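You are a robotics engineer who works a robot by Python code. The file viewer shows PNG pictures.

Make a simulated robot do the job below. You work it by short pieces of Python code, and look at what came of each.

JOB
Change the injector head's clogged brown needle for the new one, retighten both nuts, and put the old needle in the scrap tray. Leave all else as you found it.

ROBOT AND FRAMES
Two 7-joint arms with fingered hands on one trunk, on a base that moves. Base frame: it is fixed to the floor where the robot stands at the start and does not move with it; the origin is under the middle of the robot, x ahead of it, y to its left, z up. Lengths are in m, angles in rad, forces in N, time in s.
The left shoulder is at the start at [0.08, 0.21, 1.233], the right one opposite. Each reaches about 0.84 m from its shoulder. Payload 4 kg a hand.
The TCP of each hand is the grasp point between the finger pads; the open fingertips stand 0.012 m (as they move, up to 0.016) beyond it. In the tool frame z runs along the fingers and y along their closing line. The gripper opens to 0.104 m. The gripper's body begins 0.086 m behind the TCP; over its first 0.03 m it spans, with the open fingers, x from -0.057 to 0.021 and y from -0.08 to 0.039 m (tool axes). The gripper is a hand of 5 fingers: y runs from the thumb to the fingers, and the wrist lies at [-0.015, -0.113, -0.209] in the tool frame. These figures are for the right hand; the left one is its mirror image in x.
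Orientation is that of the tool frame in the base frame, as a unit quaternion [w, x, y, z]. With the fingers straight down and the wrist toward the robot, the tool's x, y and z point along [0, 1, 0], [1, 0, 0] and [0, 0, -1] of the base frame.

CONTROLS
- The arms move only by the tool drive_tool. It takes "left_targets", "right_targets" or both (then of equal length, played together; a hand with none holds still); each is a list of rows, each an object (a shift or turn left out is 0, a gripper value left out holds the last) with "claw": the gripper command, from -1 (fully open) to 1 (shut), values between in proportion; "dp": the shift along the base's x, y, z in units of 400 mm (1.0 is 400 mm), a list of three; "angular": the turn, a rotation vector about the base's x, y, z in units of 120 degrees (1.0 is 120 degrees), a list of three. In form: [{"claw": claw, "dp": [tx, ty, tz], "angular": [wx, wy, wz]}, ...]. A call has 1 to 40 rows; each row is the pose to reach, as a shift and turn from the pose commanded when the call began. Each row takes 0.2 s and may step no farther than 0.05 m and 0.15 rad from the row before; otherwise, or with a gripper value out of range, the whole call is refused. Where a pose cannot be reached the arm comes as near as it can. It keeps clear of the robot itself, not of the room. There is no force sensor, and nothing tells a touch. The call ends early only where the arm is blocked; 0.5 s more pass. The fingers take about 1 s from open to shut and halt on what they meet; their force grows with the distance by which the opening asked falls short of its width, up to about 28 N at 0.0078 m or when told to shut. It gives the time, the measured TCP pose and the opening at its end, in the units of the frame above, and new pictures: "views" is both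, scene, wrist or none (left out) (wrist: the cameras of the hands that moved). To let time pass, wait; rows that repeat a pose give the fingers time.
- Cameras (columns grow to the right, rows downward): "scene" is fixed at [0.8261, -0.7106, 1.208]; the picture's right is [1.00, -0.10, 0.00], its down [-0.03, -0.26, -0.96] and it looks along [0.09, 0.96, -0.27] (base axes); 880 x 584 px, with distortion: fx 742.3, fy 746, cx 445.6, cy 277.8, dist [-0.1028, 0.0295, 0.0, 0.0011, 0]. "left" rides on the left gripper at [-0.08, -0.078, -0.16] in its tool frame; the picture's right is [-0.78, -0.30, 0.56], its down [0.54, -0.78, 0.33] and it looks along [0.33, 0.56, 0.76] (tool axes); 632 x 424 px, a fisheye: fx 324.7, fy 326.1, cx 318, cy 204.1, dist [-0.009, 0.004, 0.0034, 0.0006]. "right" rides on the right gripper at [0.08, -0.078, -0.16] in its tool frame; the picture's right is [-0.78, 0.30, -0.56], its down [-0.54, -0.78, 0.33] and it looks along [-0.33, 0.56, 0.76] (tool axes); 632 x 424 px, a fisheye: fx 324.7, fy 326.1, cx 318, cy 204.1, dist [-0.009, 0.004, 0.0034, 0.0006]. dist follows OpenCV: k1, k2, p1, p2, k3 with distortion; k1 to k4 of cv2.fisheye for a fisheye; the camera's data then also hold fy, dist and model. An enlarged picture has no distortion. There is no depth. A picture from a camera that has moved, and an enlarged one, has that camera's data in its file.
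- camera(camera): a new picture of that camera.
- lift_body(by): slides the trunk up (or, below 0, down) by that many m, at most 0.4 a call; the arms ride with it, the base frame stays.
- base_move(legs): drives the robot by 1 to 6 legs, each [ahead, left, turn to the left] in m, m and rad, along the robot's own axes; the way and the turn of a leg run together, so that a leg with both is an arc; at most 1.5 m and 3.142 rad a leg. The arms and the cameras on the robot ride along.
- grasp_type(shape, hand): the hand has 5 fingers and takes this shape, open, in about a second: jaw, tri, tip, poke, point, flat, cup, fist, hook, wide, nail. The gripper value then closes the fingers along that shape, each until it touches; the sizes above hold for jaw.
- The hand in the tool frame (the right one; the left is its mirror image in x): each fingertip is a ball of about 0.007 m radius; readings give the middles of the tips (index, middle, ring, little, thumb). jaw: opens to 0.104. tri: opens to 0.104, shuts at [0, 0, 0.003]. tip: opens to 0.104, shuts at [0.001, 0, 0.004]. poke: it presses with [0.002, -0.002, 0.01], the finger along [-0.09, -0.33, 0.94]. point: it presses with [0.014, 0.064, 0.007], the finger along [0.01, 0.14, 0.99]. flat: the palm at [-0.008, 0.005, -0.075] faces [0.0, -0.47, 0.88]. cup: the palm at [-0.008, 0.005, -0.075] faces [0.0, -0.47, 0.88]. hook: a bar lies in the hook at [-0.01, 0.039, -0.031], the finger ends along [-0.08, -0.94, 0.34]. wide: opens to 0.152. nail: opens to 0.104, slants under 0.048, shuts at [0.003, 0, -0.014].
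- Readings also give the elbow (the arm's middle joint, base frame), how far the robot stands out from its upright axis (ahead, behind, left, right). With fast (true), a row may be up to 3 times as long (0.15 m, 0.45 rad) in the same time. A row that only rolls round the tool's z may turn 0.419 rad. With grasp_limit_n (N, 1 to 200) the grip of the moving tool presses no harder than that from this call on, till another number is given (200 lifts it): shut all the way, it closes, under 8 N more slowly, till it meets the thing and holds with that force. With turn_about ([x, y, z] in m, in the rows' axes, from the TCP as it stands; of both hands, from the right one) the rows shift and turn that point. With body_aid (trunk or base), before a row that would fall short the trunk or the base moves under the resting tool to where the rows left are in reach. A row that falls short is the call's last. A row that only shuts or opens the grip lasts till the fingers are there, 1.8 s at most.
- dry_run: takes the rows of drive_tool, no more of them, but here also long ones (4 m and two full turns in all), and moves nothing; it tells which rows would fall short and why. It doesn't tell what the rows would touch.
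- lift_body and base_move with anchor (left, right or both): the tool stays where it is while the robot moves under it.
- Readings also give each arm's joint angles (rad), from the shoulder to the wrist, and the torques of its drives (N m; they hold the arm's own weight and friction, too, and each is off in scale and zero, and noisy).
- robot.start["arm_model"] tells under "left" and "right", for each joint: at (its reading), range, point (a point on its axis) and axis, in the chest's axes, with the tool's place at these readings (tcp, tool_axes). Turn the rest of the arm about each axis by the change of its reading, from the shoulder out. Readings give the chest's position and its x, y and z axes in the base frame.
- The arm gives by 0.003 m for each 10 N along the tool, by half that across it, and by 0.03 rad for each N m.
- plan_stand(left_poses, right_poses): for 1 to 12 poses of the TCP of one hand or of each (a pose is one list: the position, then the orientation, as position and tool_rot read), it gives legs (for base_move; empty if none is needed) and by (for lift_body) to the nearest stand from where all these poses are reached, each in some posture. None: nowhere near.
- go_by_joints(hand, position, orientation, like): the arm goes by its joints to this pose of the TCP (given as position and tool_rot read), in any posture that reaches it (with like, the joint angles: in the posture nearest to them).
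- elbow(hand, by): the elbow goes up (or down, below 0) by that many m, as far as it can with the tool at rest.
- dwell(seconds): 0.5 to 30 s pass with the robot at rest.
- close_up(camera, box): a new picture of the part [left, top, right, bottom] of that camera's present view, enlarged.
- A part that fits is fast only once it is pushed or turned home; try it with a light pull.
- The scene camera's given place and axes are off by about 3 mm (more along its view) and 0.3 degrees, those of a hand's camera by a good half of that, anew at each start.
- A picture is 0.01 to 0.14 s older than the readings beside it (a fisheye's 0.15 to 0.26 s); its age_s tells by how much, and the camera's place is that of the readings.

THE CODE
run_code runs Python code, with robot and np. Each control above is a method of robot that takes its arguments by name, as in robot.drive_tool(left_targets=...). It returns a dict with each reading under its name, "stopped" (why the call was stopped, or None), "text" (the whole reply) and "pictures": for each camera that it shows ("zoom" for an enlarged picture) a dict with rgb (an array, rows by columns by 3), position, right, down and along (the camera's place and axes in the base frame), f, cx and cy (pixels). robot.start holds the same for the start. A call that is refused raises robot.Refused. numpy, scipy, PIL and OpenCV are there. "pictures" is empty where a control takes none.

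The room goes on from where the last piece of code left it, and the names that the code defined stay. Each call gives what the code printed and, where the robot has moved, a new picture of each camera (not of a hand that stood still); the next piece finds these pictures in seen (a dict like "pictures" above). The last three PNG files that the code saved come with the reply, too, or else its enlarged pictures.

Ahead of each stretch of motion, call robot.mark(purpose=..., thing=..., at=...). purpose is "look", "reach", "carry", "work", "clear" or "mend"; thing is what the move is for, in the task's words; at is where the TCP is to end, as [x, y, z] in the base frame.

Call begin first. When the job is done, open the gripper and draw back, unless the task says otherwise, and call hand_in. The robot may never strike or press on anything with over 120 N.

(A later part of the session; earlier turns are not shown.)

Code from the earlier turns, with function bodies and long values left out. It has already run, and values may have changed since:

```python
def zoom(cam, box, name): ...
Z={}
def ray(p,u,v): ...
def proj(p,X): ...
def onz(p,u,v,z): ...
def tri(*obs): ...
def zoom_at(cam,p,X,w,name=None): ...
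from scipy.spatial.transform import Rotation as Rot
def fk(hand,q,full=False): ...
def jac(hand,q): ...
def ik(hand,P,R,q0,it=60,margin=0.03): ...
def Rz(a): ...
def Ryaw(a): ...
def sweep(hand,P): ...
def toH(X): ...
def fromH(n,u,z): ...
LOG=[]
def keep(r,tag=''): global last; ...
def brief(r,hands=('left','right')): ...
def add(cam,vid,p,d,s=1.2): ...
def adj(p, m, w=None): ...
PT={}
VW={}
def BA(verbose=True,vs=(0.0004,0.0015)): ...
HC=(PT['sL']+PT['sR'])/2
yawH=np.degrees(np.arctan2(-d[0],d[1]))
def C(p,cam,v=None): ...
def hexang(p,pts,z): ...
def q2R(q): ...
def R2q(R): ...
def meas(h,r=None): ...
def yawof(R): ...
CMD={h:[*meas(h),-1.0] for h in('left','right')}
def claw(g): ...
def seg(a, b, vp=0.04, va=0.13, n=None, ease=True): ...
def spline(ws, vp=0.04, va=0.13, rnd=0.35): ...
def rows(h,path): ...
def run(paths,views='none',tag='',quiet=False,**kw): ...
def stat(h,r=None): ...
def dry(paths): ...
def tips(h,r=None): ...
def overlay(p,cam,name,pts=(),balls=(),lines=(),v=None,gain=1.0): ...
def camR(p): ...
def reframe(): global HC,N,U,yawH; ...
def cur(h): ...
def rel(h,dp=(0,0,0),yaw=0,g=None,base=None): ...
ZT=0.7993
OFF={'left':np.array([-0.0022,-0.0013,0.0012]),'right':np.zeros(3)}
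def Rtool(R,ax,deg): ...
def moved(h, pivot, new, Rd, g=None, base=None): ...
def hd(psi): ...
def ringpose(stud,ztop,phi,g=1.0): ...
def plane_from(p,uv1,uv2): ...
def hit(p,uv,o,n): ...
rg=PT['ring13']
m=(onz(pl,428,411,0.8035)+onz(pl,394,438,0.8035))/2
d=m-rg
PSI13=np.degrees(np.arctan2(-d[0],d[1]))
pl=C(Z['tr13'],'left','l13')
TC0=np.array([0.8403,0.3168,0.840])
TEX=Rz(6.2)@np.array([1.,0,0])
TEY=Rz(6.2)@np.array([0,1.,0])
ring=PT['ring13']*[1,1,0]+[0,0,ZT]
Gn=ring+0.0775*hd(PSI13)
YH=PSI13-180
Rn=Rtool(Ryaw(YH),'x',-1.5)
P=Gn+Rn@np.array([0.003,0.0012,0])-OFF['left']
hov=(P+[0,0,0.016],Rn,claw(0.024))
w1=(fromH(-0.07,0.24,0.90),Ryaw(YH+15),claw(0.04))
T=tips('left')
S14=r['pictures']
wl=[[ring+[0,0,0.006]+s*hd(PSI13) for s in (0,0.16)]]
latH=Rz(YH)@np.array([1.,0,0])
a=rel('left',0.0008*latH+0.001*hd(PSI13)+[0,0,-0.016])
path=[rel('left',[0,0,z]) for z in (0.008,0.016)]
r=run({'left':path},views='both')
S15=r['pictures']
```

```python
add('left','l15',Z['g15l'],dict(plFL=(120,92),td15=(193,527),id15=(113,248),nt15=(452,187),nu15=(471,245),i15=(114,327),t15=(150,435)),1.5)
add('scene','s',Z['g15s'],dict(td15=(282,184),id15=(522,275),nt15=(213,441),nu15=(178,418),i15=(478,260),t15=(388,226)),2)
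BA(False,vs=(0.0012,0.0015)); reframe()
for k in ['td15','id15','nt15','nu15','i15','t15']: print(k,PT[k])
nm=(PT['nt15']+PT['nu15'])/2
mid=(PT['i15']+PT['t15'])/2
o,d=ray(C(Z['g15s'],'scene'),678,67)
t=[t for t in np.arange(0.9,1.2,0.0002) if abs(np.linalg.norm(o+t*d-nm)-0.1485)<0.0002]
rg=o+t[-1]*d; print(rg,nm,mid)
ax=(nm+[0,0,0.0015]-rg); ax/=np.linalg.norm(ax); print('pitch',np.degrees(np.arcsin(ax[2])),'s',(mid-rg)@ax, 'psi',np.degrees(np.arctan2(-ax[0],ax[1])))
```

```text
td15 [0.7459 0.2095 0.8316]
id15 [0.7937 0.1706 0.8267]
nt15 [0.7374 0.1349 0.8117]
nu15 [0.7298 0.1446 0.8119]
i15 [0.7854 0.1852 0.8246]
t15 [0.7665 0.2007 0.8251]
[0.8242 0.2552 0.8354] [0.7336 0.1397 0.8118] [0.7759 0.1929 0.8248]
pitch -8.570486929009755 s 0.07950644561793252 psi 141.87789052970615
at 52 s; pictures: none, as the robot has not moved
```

```python
gp=rg+0.0795*ax-[0,0,0.0045]
lat=np.cross(ax,[0,0,1.]); lat/=np.linalg.norm(lat)
Rlev=Rot.from_rotvec(np.radians(8.6)*lat).as_matrix(); print(Rlev@ax)
a=moved('left',gp,gp+[0,0,0.025],Rlev)
robot.mark(purpose='carry',thing='wrench',at=[0.868,0.37,0.834])
r=run({'left':seg(cur('left'),a,n=5)},views='both')
print(r['left_fingertips'])
S16=r['pictures']
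Z['g16s']=zoom_at('scene',S16['scene'],gp+[-0.005,0,0.025],130)
Z['g16l']=zoom_at('left',S16['left'],gp+[0,0,0.025]+0.035*hd(PSI13),200)
ax2=Rlev@ax; wl=[[gp+[0,0,0.025+0.0025]+s*ax2 for s in (-0.08,0.08)]]
overlay(Z['g16s'],'scene','a.png',gain=1.5,lines=wl)
overlay(Z['g16l'],'left','b.png',gain=1.5,lines=wl)
```

```text
[-0.6173 -0.7867  0.0005]
t53.5 left H [-0.0852  0.226   0.8347] yawH -61.2 err mm [-1.6 -0.9  1.1] deg [-0.02 -0.21  0.05] gap 0.0065
[[-0.0045, 0.0085, -0.0135], [0.0072, -0.0035, -0.0571], [0.0245, -0.0049, -0.0647], [0.0376, -0.0065, -0.0688], [-0.0032, -0.0144, -0.0148]]
at 53 s; pictures: scene, left, a.png, b.png
```

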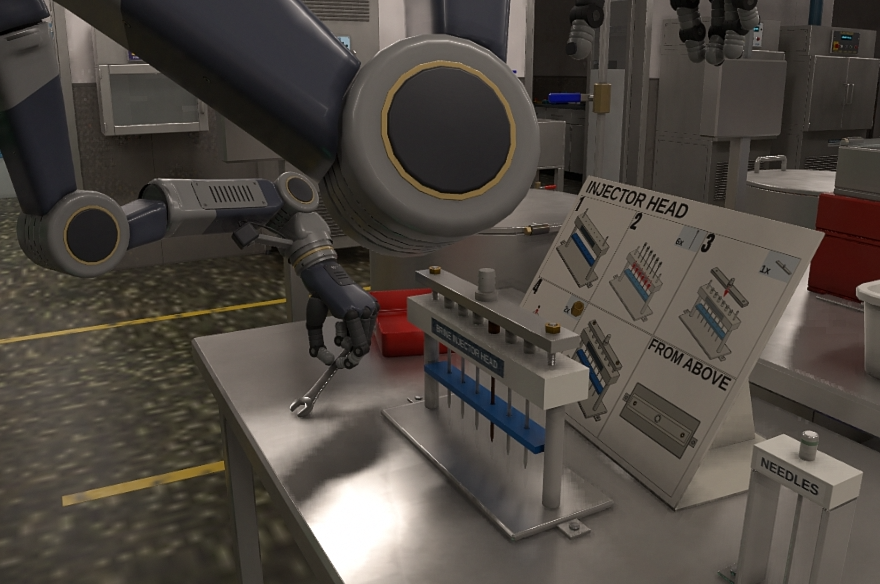

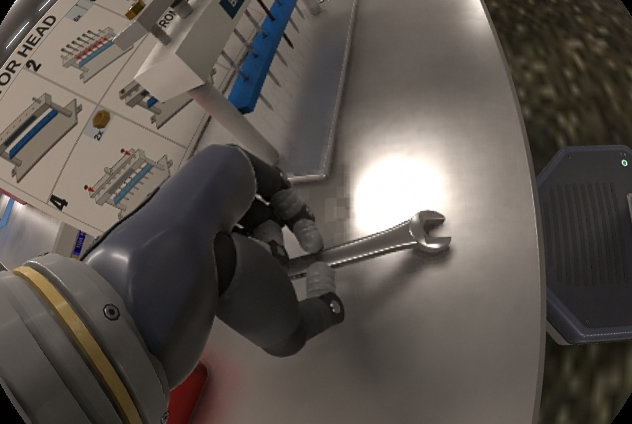

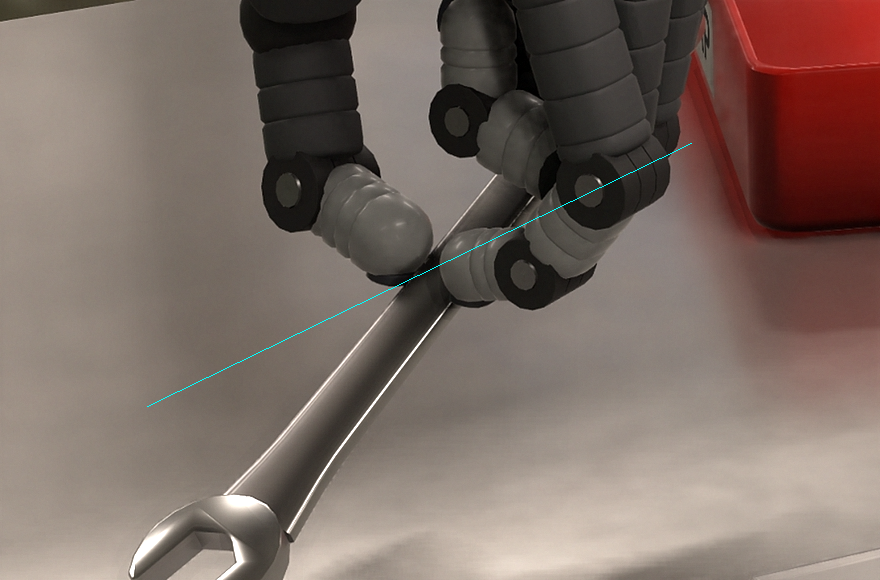

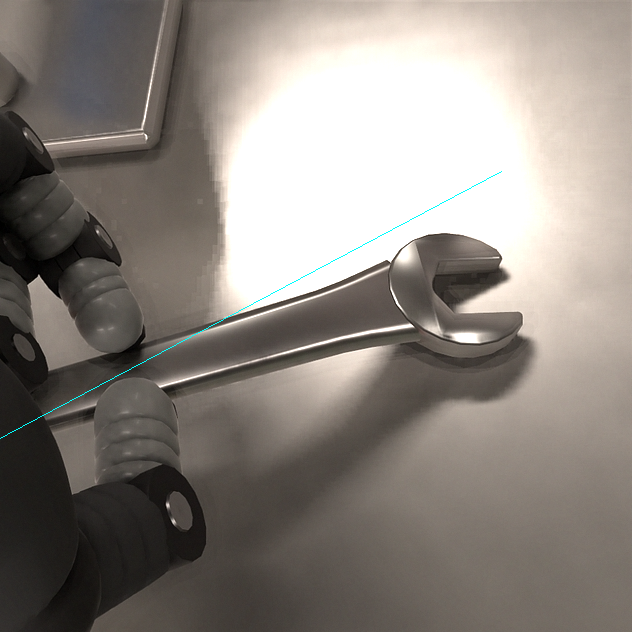

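```python
PIN=np.array([-0.0035,-0.002,-0.0085])
def pose_pt(h,X,R,pt,g): return (np.array(X)-R@pt-OFF[h],R,g)
LEAN=16.5; YL=6.2-90
Bx=TC0+0.03*TEY
Rl=Rtool(Ryaw(YL),'y',LEAN); print('tool x',Rl[:,0],'z',Rl[:,2])
if Rl[2,0]<0: Rl=Rtool(Ryaw(YL),'y',-LEAN); print('flip',Rl[:,0],Rl[:,2])
gl=Bx-0.0555*TEX; gl[2]=0.840-0.0555*np.tan(np.radians(LEAN))+0.0024
print(gl)
now=CMD['left'][0]+OFF['left']+CMD['left'][1]@PIN; print(now)
Rl=Rtool(Rl,'x',-1.5)
e0=pose_pt('left',gl+[0,0,0.013],Rl,PIN,1.0)
e1=pose_pt('left',gl+[0,0,0.001],Rl,PIN,1.0)
path=spline([cur('left'),e0,e1],vp=0.02,va=0.08,rnd=0.4)
print(len(path))
r=robot.dry_run(left_targets=rows('left',path)); print(r['text'])
```

```text
tool x [0.9532 0.1036 0.284 ] z [ 0.2824  0.0307 -0.9588]
[0.7819 0.3406 0.826 ]
[0.7753 0.1916 0.8437]
14
every row is in reach
left fingertips at the last pose, as now bent (base frame): [[0.78, 0.33, 0.832], [0.778, 0.343, 0.876], [0.792, 0.347, 0.888], [0.802, 0.349, 0.896], [0.779, 0.353, 0.833]]
at 53 s; pictures: scene
```

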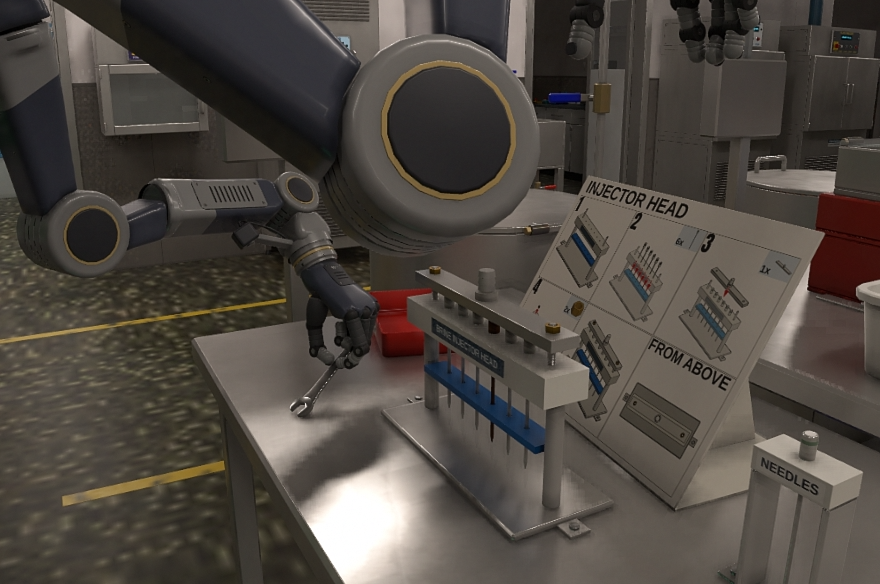

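```python
robot.mark(purpose='carry',thing='wrench',at=[float(x) for x in e1[0]])
r=run({'left':path},views='both')
print(r['left_fingertips'],r['left_joint angles'])
S17=r['pictures']
Z['g17s']=zoom_at('scene',S17['scene'],gl,140)
Z['g17l']=zoom_at('left',S17['left'],gl-0.035*TEX-[0,0,0.01],200)
axl=Rl[:,0]; wl=[[gl+[0,0,0.0025]+s*axl for s in (-0.08,0.08)],[TC0+0.22*TEY,TC0,TC0+0.122*TEX]]
overlay(Z['g17s'],'scene','a.png',gain=1.5,lines=wl)
overlay(Z['g17l'],'left','b.png',gain=1.5,lines=wl)
```

```text
t56.7 left H [-0.0217  0.3587  0.822 ] yawH -106.7 err mm [-3.2 -1.1  3.3] deg [-0.22  0.1   0.01] gap 0.0
[[-0.0042, 0.0032, -0.014], [0.0077, -0.0052, -0.0469], [0.0251, -0.0071, -0.0544], [0.037, -0.0083, -0.0621], [-0.0023, -0.0074, -0.0156]] [0.6, 0.897, -0.007, 0.22, 0.618, -1.539, -2.69]
at 57 s; pictures: scene, left, a.png, b.png
```

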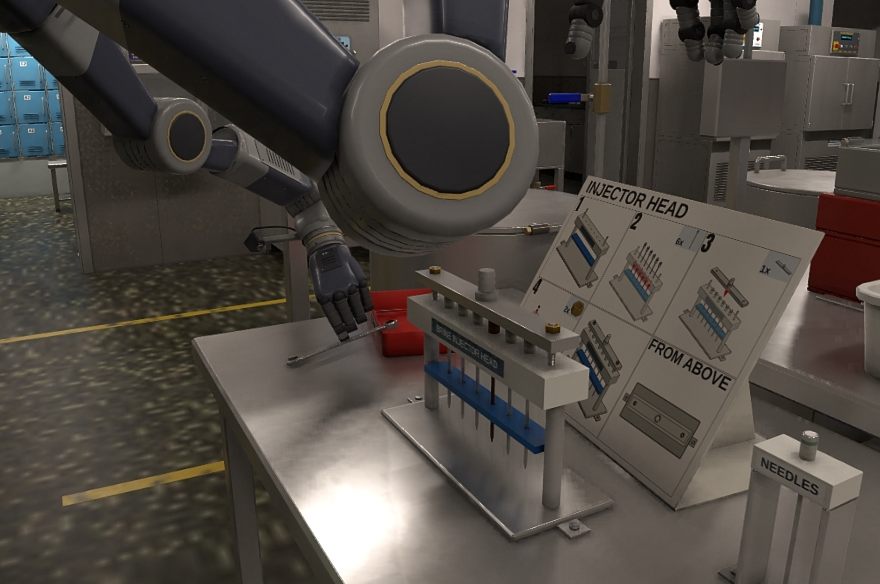

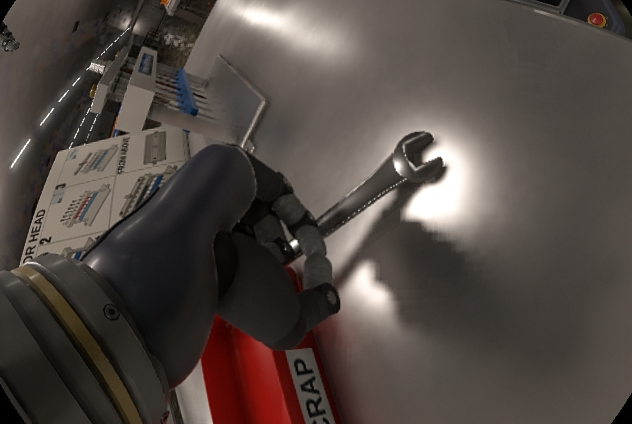

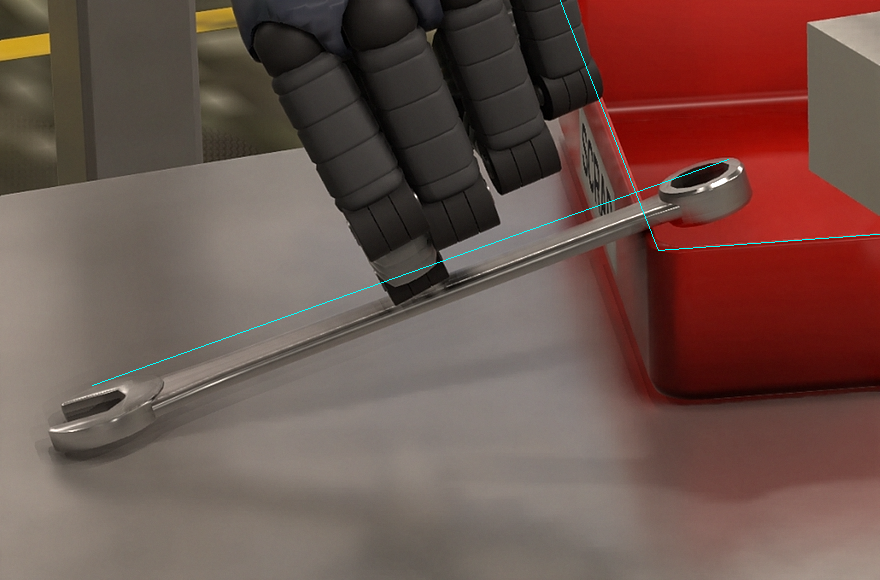

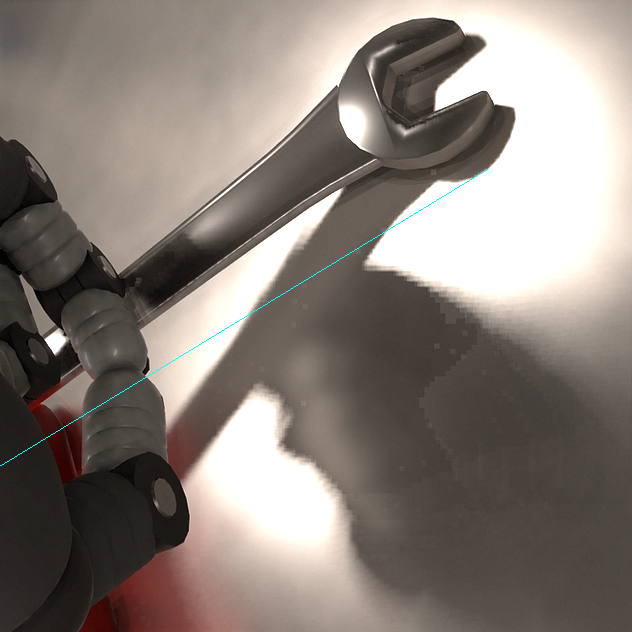

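```python
Rl0=Rtool(Ryaw(YL+5),'y',LEAN)
if Rl0[2,0]<0: Rl0=Rtool(Ryaw(YL+5),'y',-LEAN)
robot.mark(purpose='reach',thing='wrench',at=[0.76,0.315,0.823])
w1=rel('left',[-0.002,-0.002,0.012])
tg=np.array([0.760,0.316,0.820])-0.040*Rl0[:,2]
b=(tg-OFF['left'],Rl0,1.0)
path=[w1]+seg(w1,b,n=3)
r=run({'left':path})
r=keep(robot.grasp_type(shape='tri',hand='left')); CMD['left'][2]=-1.0
b=rel('left',0.012*Rl0[:,2],g=claw(0.028))
r=run({'left':seg(cur('left'),b,n=4)+[b]},views='both')
print(r['left_fingertips'],r['left_joint angles'])
S18=r['pictures']
Z['g18s']=zoom_at('scene',S18['scene'],gl+[-0.008,-0.02,0.012],130,'a.png')
Z['g18l']=zoom_at('left',S18['left'],gl-0.035*TEX-[0,0.02,0.01],200,'b.png')
```

```text
t58.0 left H [-0.0654  0.3499  0.8583] yawH -101.4 err mm [-1.3 -0.7  1.1] deg [ 0.01 -0.02 -0.07] gap 0.0
t60.4 left H [-0.0637  0.3509  0.8455] yawH -101.4 err mm [-3.4  0.1 -0.1] deg [-0.1  -0.03 -0.08] gap 0.0318
[[-0.0091, 0.0239, 0.0044], [0.0084, 0.022, 0.0039], [0.0247, -0.0068, -0.056], [0.0361, -0.008, -0.0622], [0.0001, -0.0257, 0.0026]] [0.632, 0.572, 0.016, 0.845, 0.616, -1.738, -2.489]
at 60 s; pictures: scene, left, a.png, b.png
```

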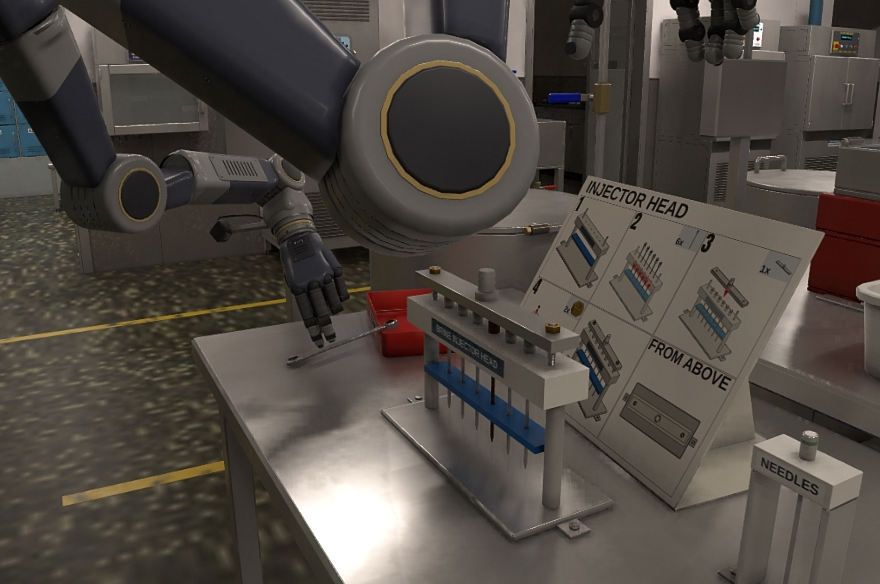

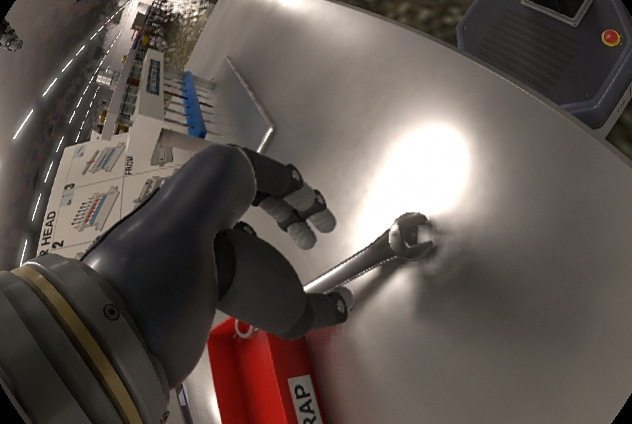

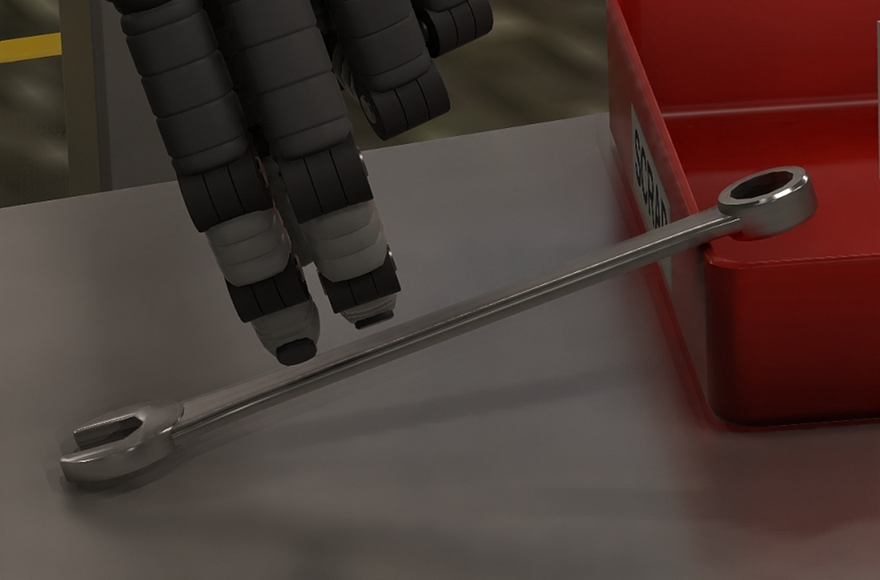

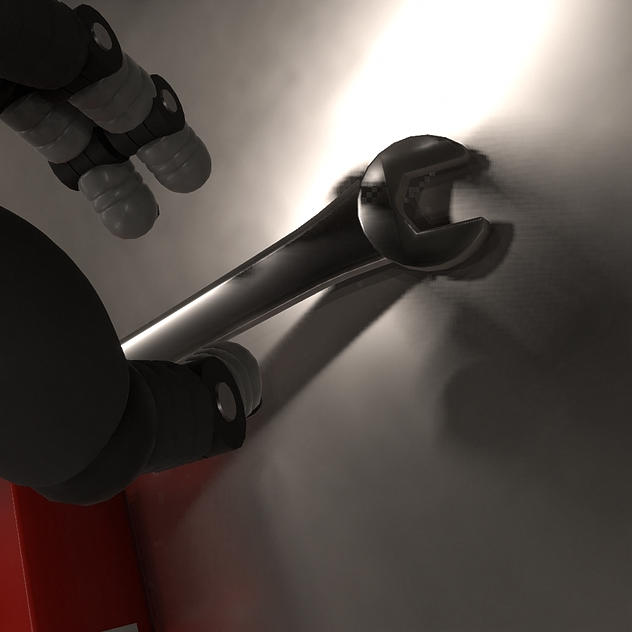

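```python
Ms=[];Rs=[]
for tag,r_ in LOG:
    p=r_['pictures'].get('left')
    if p:
        P,R=meas('left',r_); Ms.append(R.T@(p['position']-P)); Rs.append(R.T@camR(p))
print(len(Ms),np.mean(Ms,0),np.std(Ms,0))
MR={'left':Rot.from_matrix(Rs).mean().as_matrix()}
print(MR['left'].T, np.degrees((Rot.from_matrix(Rs)*Rot.from_matrix(MR['left']).inv()).as_rotvec()).std(0))
Mx=np.diag([-1.,1,1]); MR['right']=Mx@MR['left']@Mx; print(MR['right'].T)
MOUNT={'left':np.array([-0.08,-0.078,-0.16]),'right':np.array([0.08,-0.078,-0.16])}
OFF['left']=np.array([-0.0023,-0.001,0.0011])
def fused(h,p=None,wc=0.6):
    Pc,Rc,_=CMD[h]; Pc=Pc+OFF[h]; Pm,Rm=meas(h)
    Ps=[Pc,Pm]; Rr=[Rc,Rm]; w=[wc,(1-wc)/2]
    if p is not None:
        Rk=camR(p)@MR[h].T; Rk=Rot.from_matrix(Rk).as_matrix(); Rr.append(Rk); w.append((1-wc)/2)
    R=Rot.from_matrix(Rr).mean(weights=w).as_matrix()
    if p is not None: Ps.append(p['position']-R@MOUNT[h])
    return np.average(Ps,0,w),R
def fix(p,h,wc=0.6):
    P,R=fused(h,p,wc); q=dict(p); q['position']=P+R@MOUNT[h]; q['right'],q['down'],q['along']=(R@MR[h]).T; q['tool']=(P,R)
    return q
Z['g18l']=fix(Z['g18l'],'left')
Z['g18l2']=fix(zoom('left',[215,295,285,365],'a.png'),'left')
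Z['g18l3']=fix(zoom('left',[370,195,450,275],'b.png'),'left')
Z['g18s2']=zoom('scene',[280,325,345,375],'c.png')
```

```text
17 [-0.0798 -0.078  -0.1601] [0.001  0.0009 0.0008]
[[-0.7761 -0.2963  0.5567]
 [ 0.5351 -0.7765  0.3327]
 [ 0.3337  0.5561  0.7612]] [0.0812 0.0505 0.0528]
[[-0.7761  0.2963 -0.5567]
 [-0.5351 -0.7765  0.3327]
 [-0.3337  0.5561  0.7612]]
at 60 s; pictures: a.png, b.png, c.png
```

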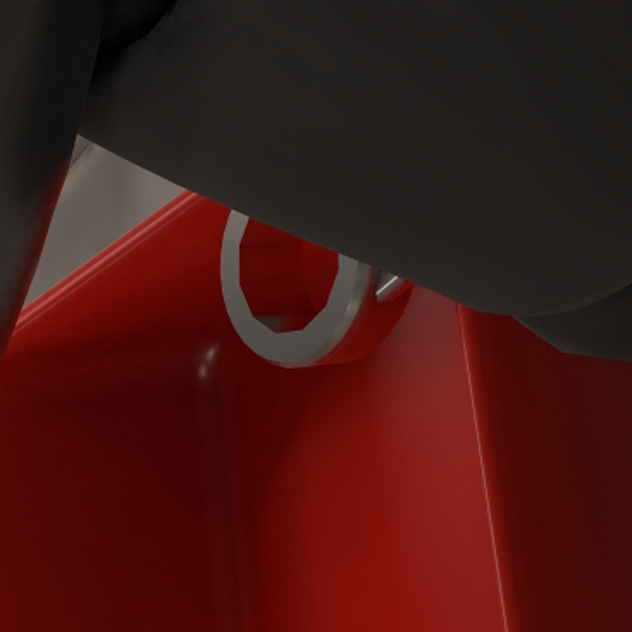

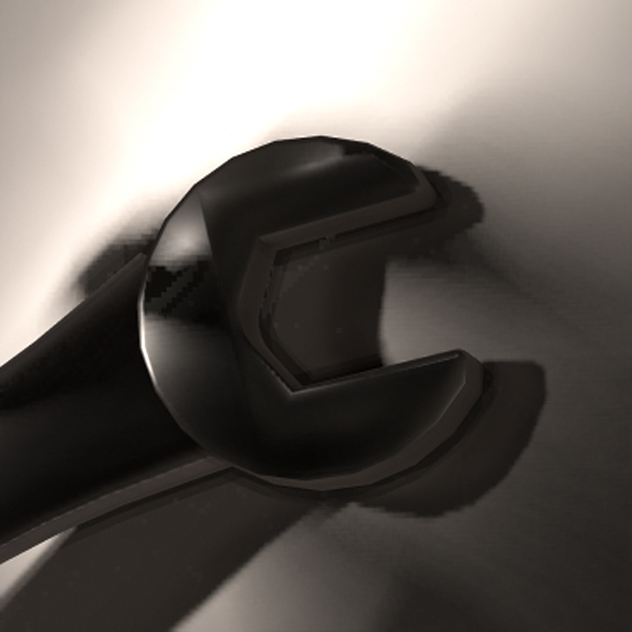

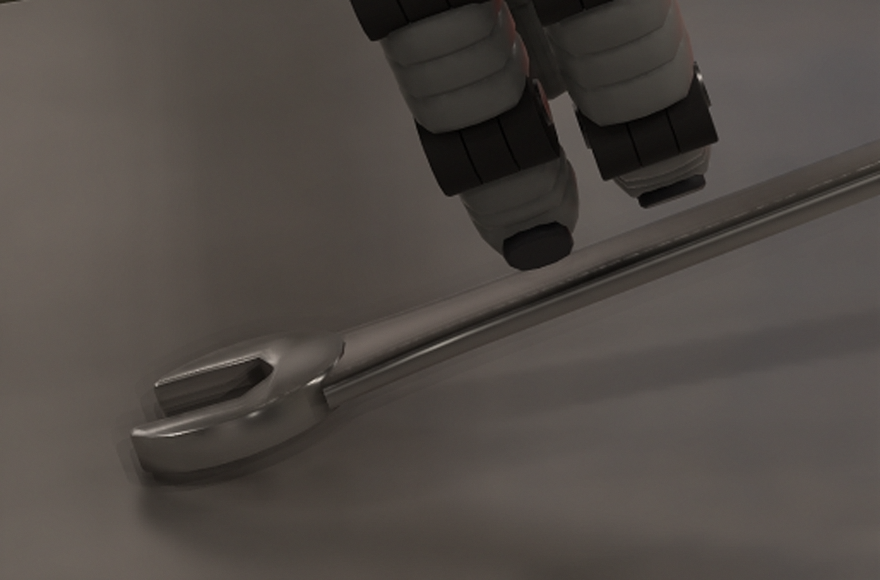

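```python
sL=lambda k: C(Z[k],'left'); sS=lambda k: C(Z[k],'scene')
rg,e=tri((sL('g18l2'),289,257),(sS('g18s'),762,183)); print('ring',rg,e)
tipA,e=tri((sL('g18l3'),459,352),(sS('g18s2'),155,386)); print('far tip',tipA,e)
tipB,e=tri((sL('g18l3'),419,190),(sS('g18s2'),134,432)); print('near tip',tipB,e)
ntA,e=tri((sL('g18l3'),294,392),(sS('g18s2'),261,358)); print('notch far',ntA,e)
ntC,e=tri((sL('g18l3'),242,310),(sS('g18s2'),272,368)); print('notch mid',ntC,e)
hB,e=tri((sL('g18l3'),143,254),(sS('g18s2'),325,391)); print('handle near edge at head',hB,e)
Pf,Rf=Z['g18l']['tool']
for nm,X in dict(rg=rg,tipA=tipA,tipB=tipB,ntA=ntA,ntC=ntC,hB=hB).items(): print(nm,Rf.T@(X-Pf))
Ti=Pf+np.array(last['left_fingertips'])@Rf.T
overlay(Z['g18s2'],'scene','a.png',balls=[(Ti[0],0.007),(Ti[1],0.007)],gain=1.8)
overlay(Z['g18l'],'left','b.png',balls=[(Ti[0],0.007),(Ti[1],0.007),(Ti[4],0.007)],gain=1.8)
```

```text
ring [0.8509 0.3366 0.8522] [0.0, 0.0]
far tip [0.7004 0.3187 0.8067] [0.0006, 0.0006]
near tip [0.6992 0.3047 0.806 ] [0.0005, 0.0005]
notch far [0.7138 0.3174 0.8103] [0.0004, 0.0004]
notch mid [0.7156 0.3096 0.8118] [0.0001, 0.0001]
handle near edge at head [0.7231 0.301  0.8119] [0.0003, 0.0003]
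rg [ 0.0988 -0.0018  0.0232]
tipA [-0.059  -0.0134  0.0239]
tipB [-0.0629  0.0001  0.0234]
ntA [-0.0456 -0.0096  0.0241]
ntC [-0.0449 -0.0016  0.0228]
hB [-0.0394  0.0083  0.0243]
at 60 s; pictures: a.png, b.png
```

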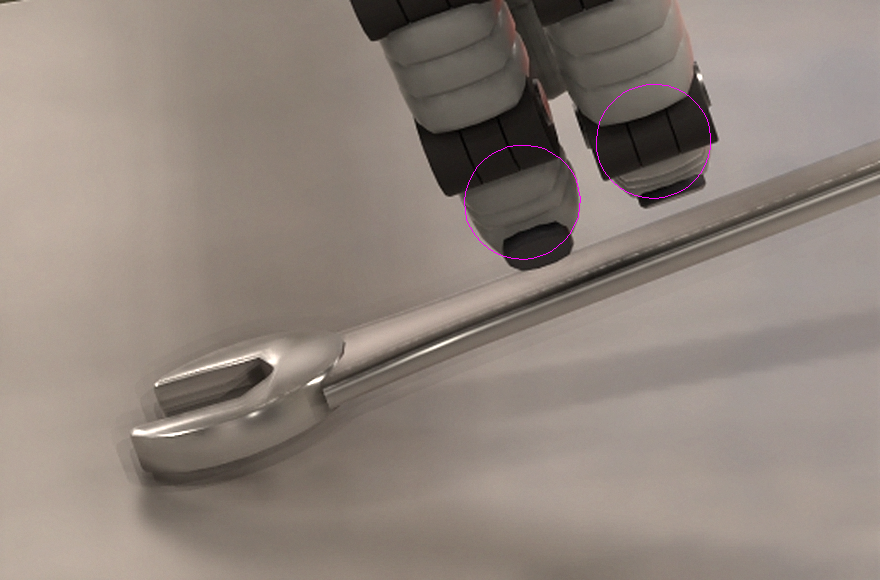

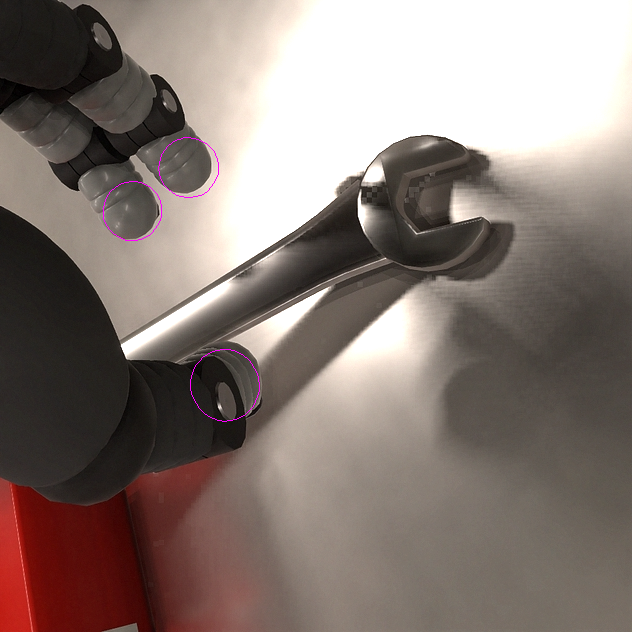

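```python
Rc=CMD['left'][1]
a=rel('left',Rc@np.array([0,0,0.0233]),g=claw(0.022))
path=seg(cur('left'),a,n=4)+[a,(a[0],a[1],1.0),(a[0],a[1],1.0)]
r=run({'left':path},views='both',grasp_limit_n=10)
LEAN_TRI=cur('left')
print(r['left_fingertips'],r['left_joint torques'])
S19=r['pictures']
Pf,Rf=fused('left',S19['left'])
Z['g19s']=zoom_at('scene',S19['scene'],Pf+[0.02,0,0],130,'a.png')
Z['g19l']=fix(zoom('left',[270,160,460,350],'b.png'),'left')
Z['g19s2']=zoom_at('scene',S19['scene'],Pf,55)
overlay(Z['g19s2'],'scene','c.png',gain=1.8)
```

```text
t63.1 left H [-0.0562  0.3481  0.8237] yawH -101.4 err mm [-1.9 -0.8  0.4] deg [-0.21 -0.04 -0.1 ] gap 0.0107
[[-0.0092, 0.0118, 0.0045], [0.0074, 0.0127, 0.0027], [0.0251, -0.0077, -0.0604], [0.0361, -0.0069, -0.0667], [0.0001, -0.0122, 0.0025]] [-0.51, 10.37, 0.48, 4.6, 1.07, -0.49, -0.04]
at 63 s; pictures: scene, left, a.png, b.png, c.png
```

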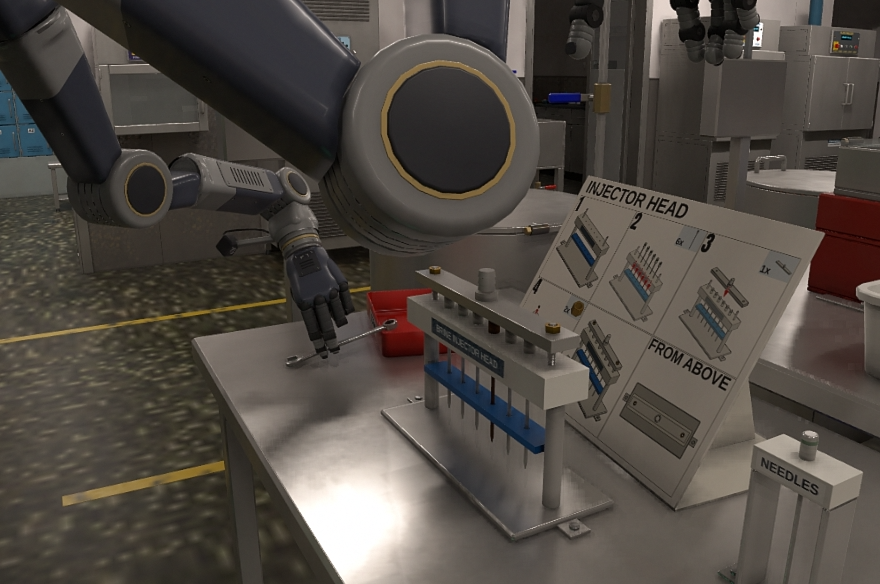

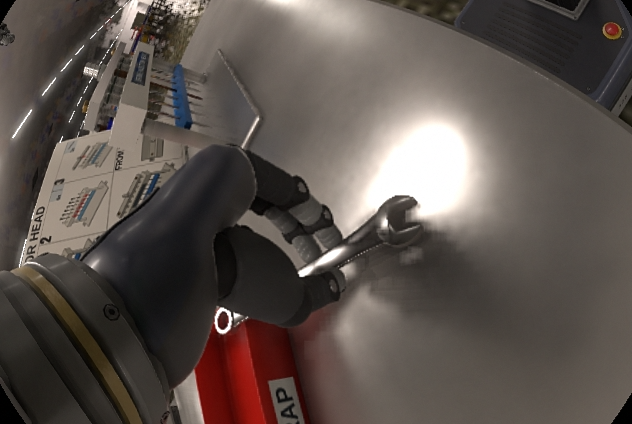

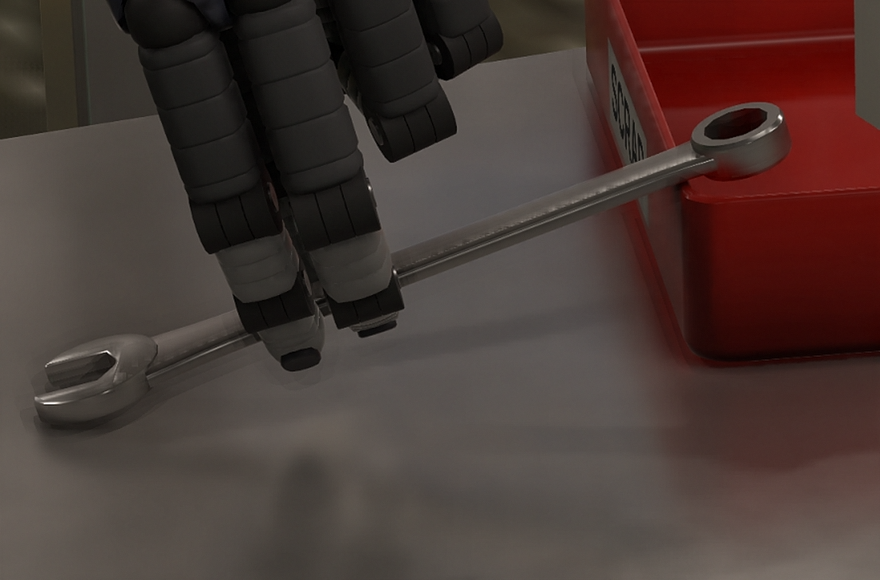

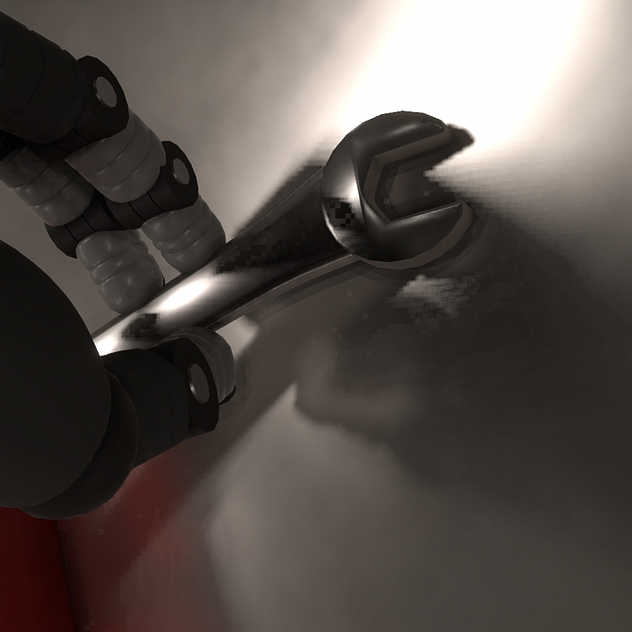

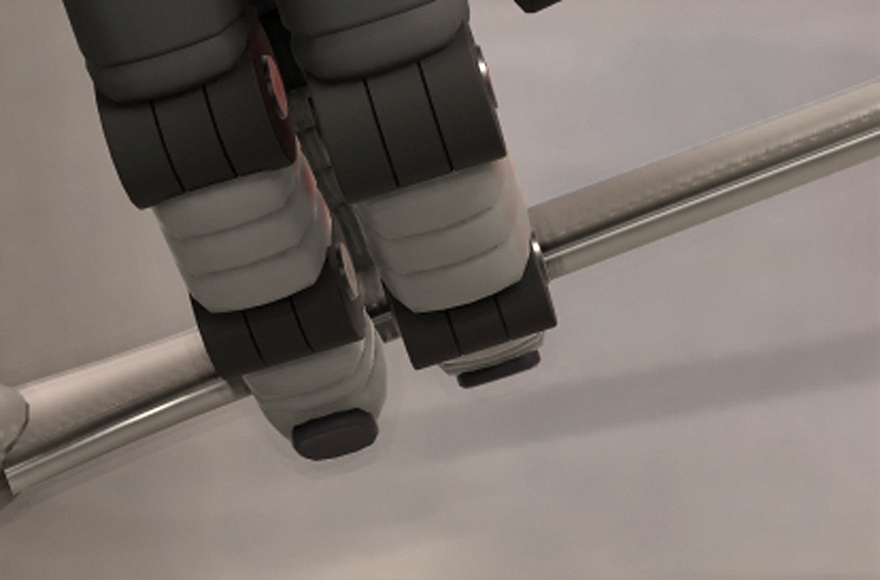

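```python
robot.mark(purpose='carry',thing='wrench',at=[0.75,0.31,0.865])
YT=yawof(CMD['left'][1])
P0=CMD['left'][0]
b=(np.array([P0[0]-0.008,P0[1]-0.002,0.862]),Ryaw(YT),1.0)
path=seg(cur('left'),b,n=6)
r=run({'left':path},views='both')
print(r['left_fingertips'])
S20=r['pictures']
Z['g20l']=fix(zoom('left',[190,285,260,355]),'left') if False else fix(zoom('left',[190,285,260,355],'a.png'),'left')
Z['g20l2']=fix(zoom('left',[360,180,440,260],'b.png'),'left')
Pf,Rf=Z['g20l']['tool']
Z['g20s']=zoom_at('scene',S20['scene'],Pf+[0.02,0,0],130,'c.png')
```

```text
t64.6 left H [-0.0644  0.3504  0.8633] yawH -101.4 err mm [-2.4  0.2  1.3] deg [ 0.09  0.24 -0.06] gap 0.0107
[[-0.0092, 0.0118, 0.0045], [0.0074, 0.0127, 0.0027], [0.0249, -0.0036, -0.0658], [0.0368, -0.0057, -0.0705], [0.0001, -0.0122, 0.0025]]
at 65 s; pictures: scene, left, a.png, b.png, c.png
```

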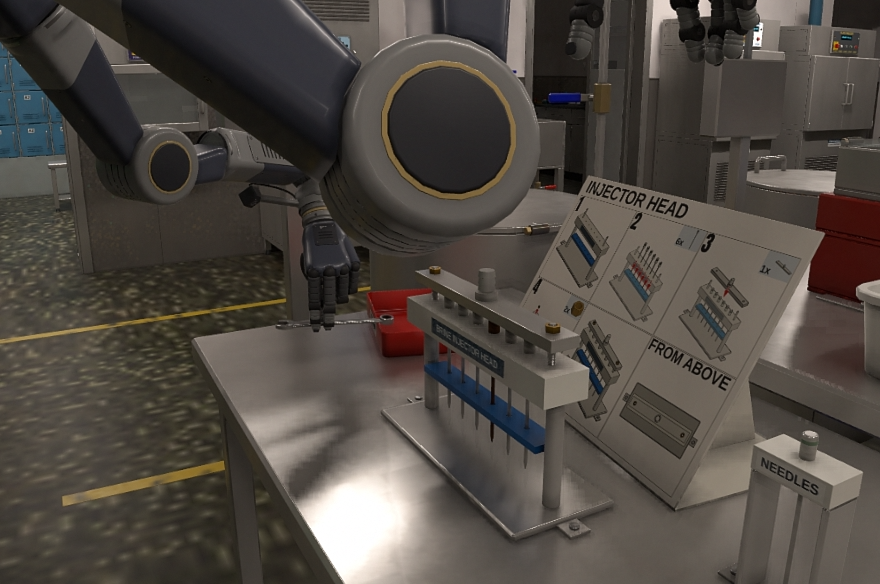

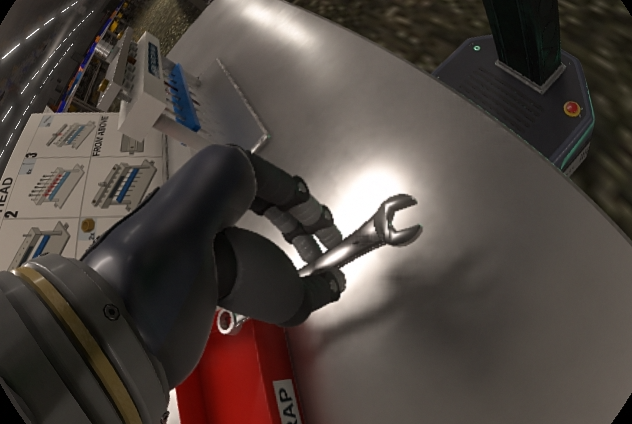

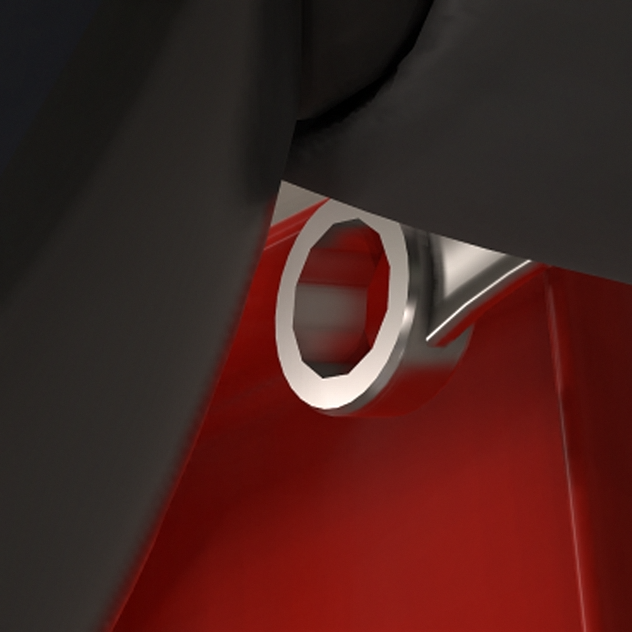

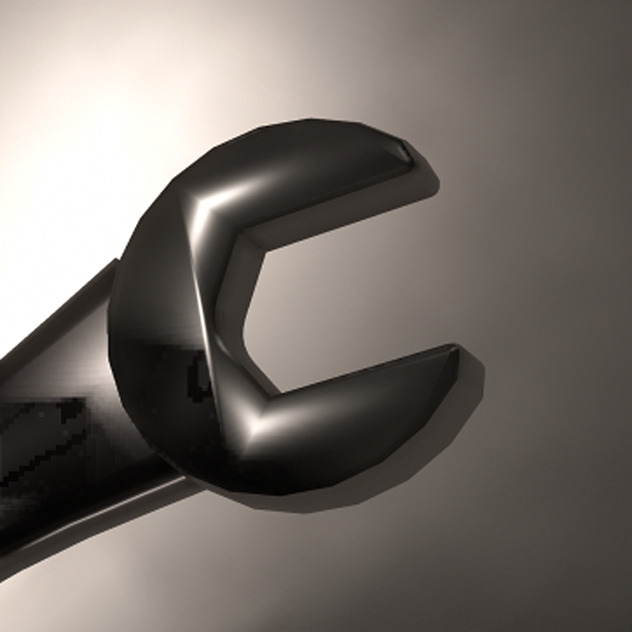

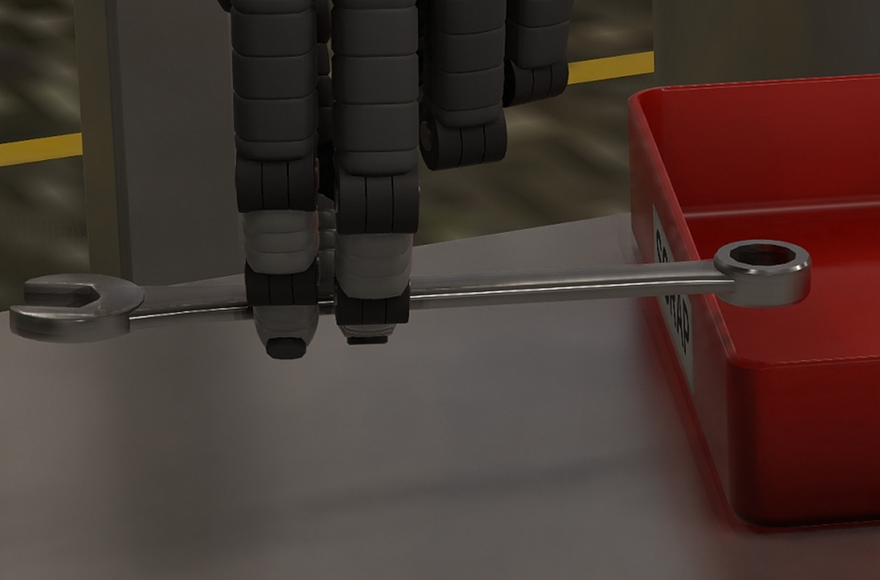

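```python
Z['g20s2']=zoom_at('scene',S20['scene'],Pf+0.099*Rf[:,0],40,'a.png')
rg,e=tri((sL('g20l'),342,298),(sS('g20s'),762,254)); print('ring',Rf.T@(rg-Pf),e)
for nm,a,b in [('tipA',(457,345),(24,284)),('tipB',(413,164),(10,310)),('ntA',(278,396),(93,287))]:
    X,e=tri((sL('g20l2'),*a),(sS('g20s'),*b)); print(nm,Rf.T@(X-Pf),e)
r=keep(robot.dwell(seconds=2)); print(r['left_fingertips'],r['left_finger_gap'])
Z['g21l']=fix(zoom('left',[190,285,260,355],'b.png'),'left')
Z['g21l2']=fix(zoom('left',[360,180,440,260],'c.png'),'left')
```

```text
ring [ 0.0975 -0.0001  0.0029] [0.0002, 0.0002]
tipA [-0.0605 -0.0118 -0.0023] [0.0, 0.0]
tipB [-0.0644  0.0024 -0.0015] [0.0002, 0.0002]
ntA [-0.047  -0.0078 -0.0014] [0.0006, 0.0006]
[[-0.0092, 0.0118, 0.0045], [0.0074, 0.0127, 0.0027], [0.0249, -0.0036, -0.0658], [0.0368, -0.0057, -0.0705], [0.0001, -0.0122, 0.0025]] 0.0107
at 67 s; pictures: scene, a.png, b.png, c.png
```

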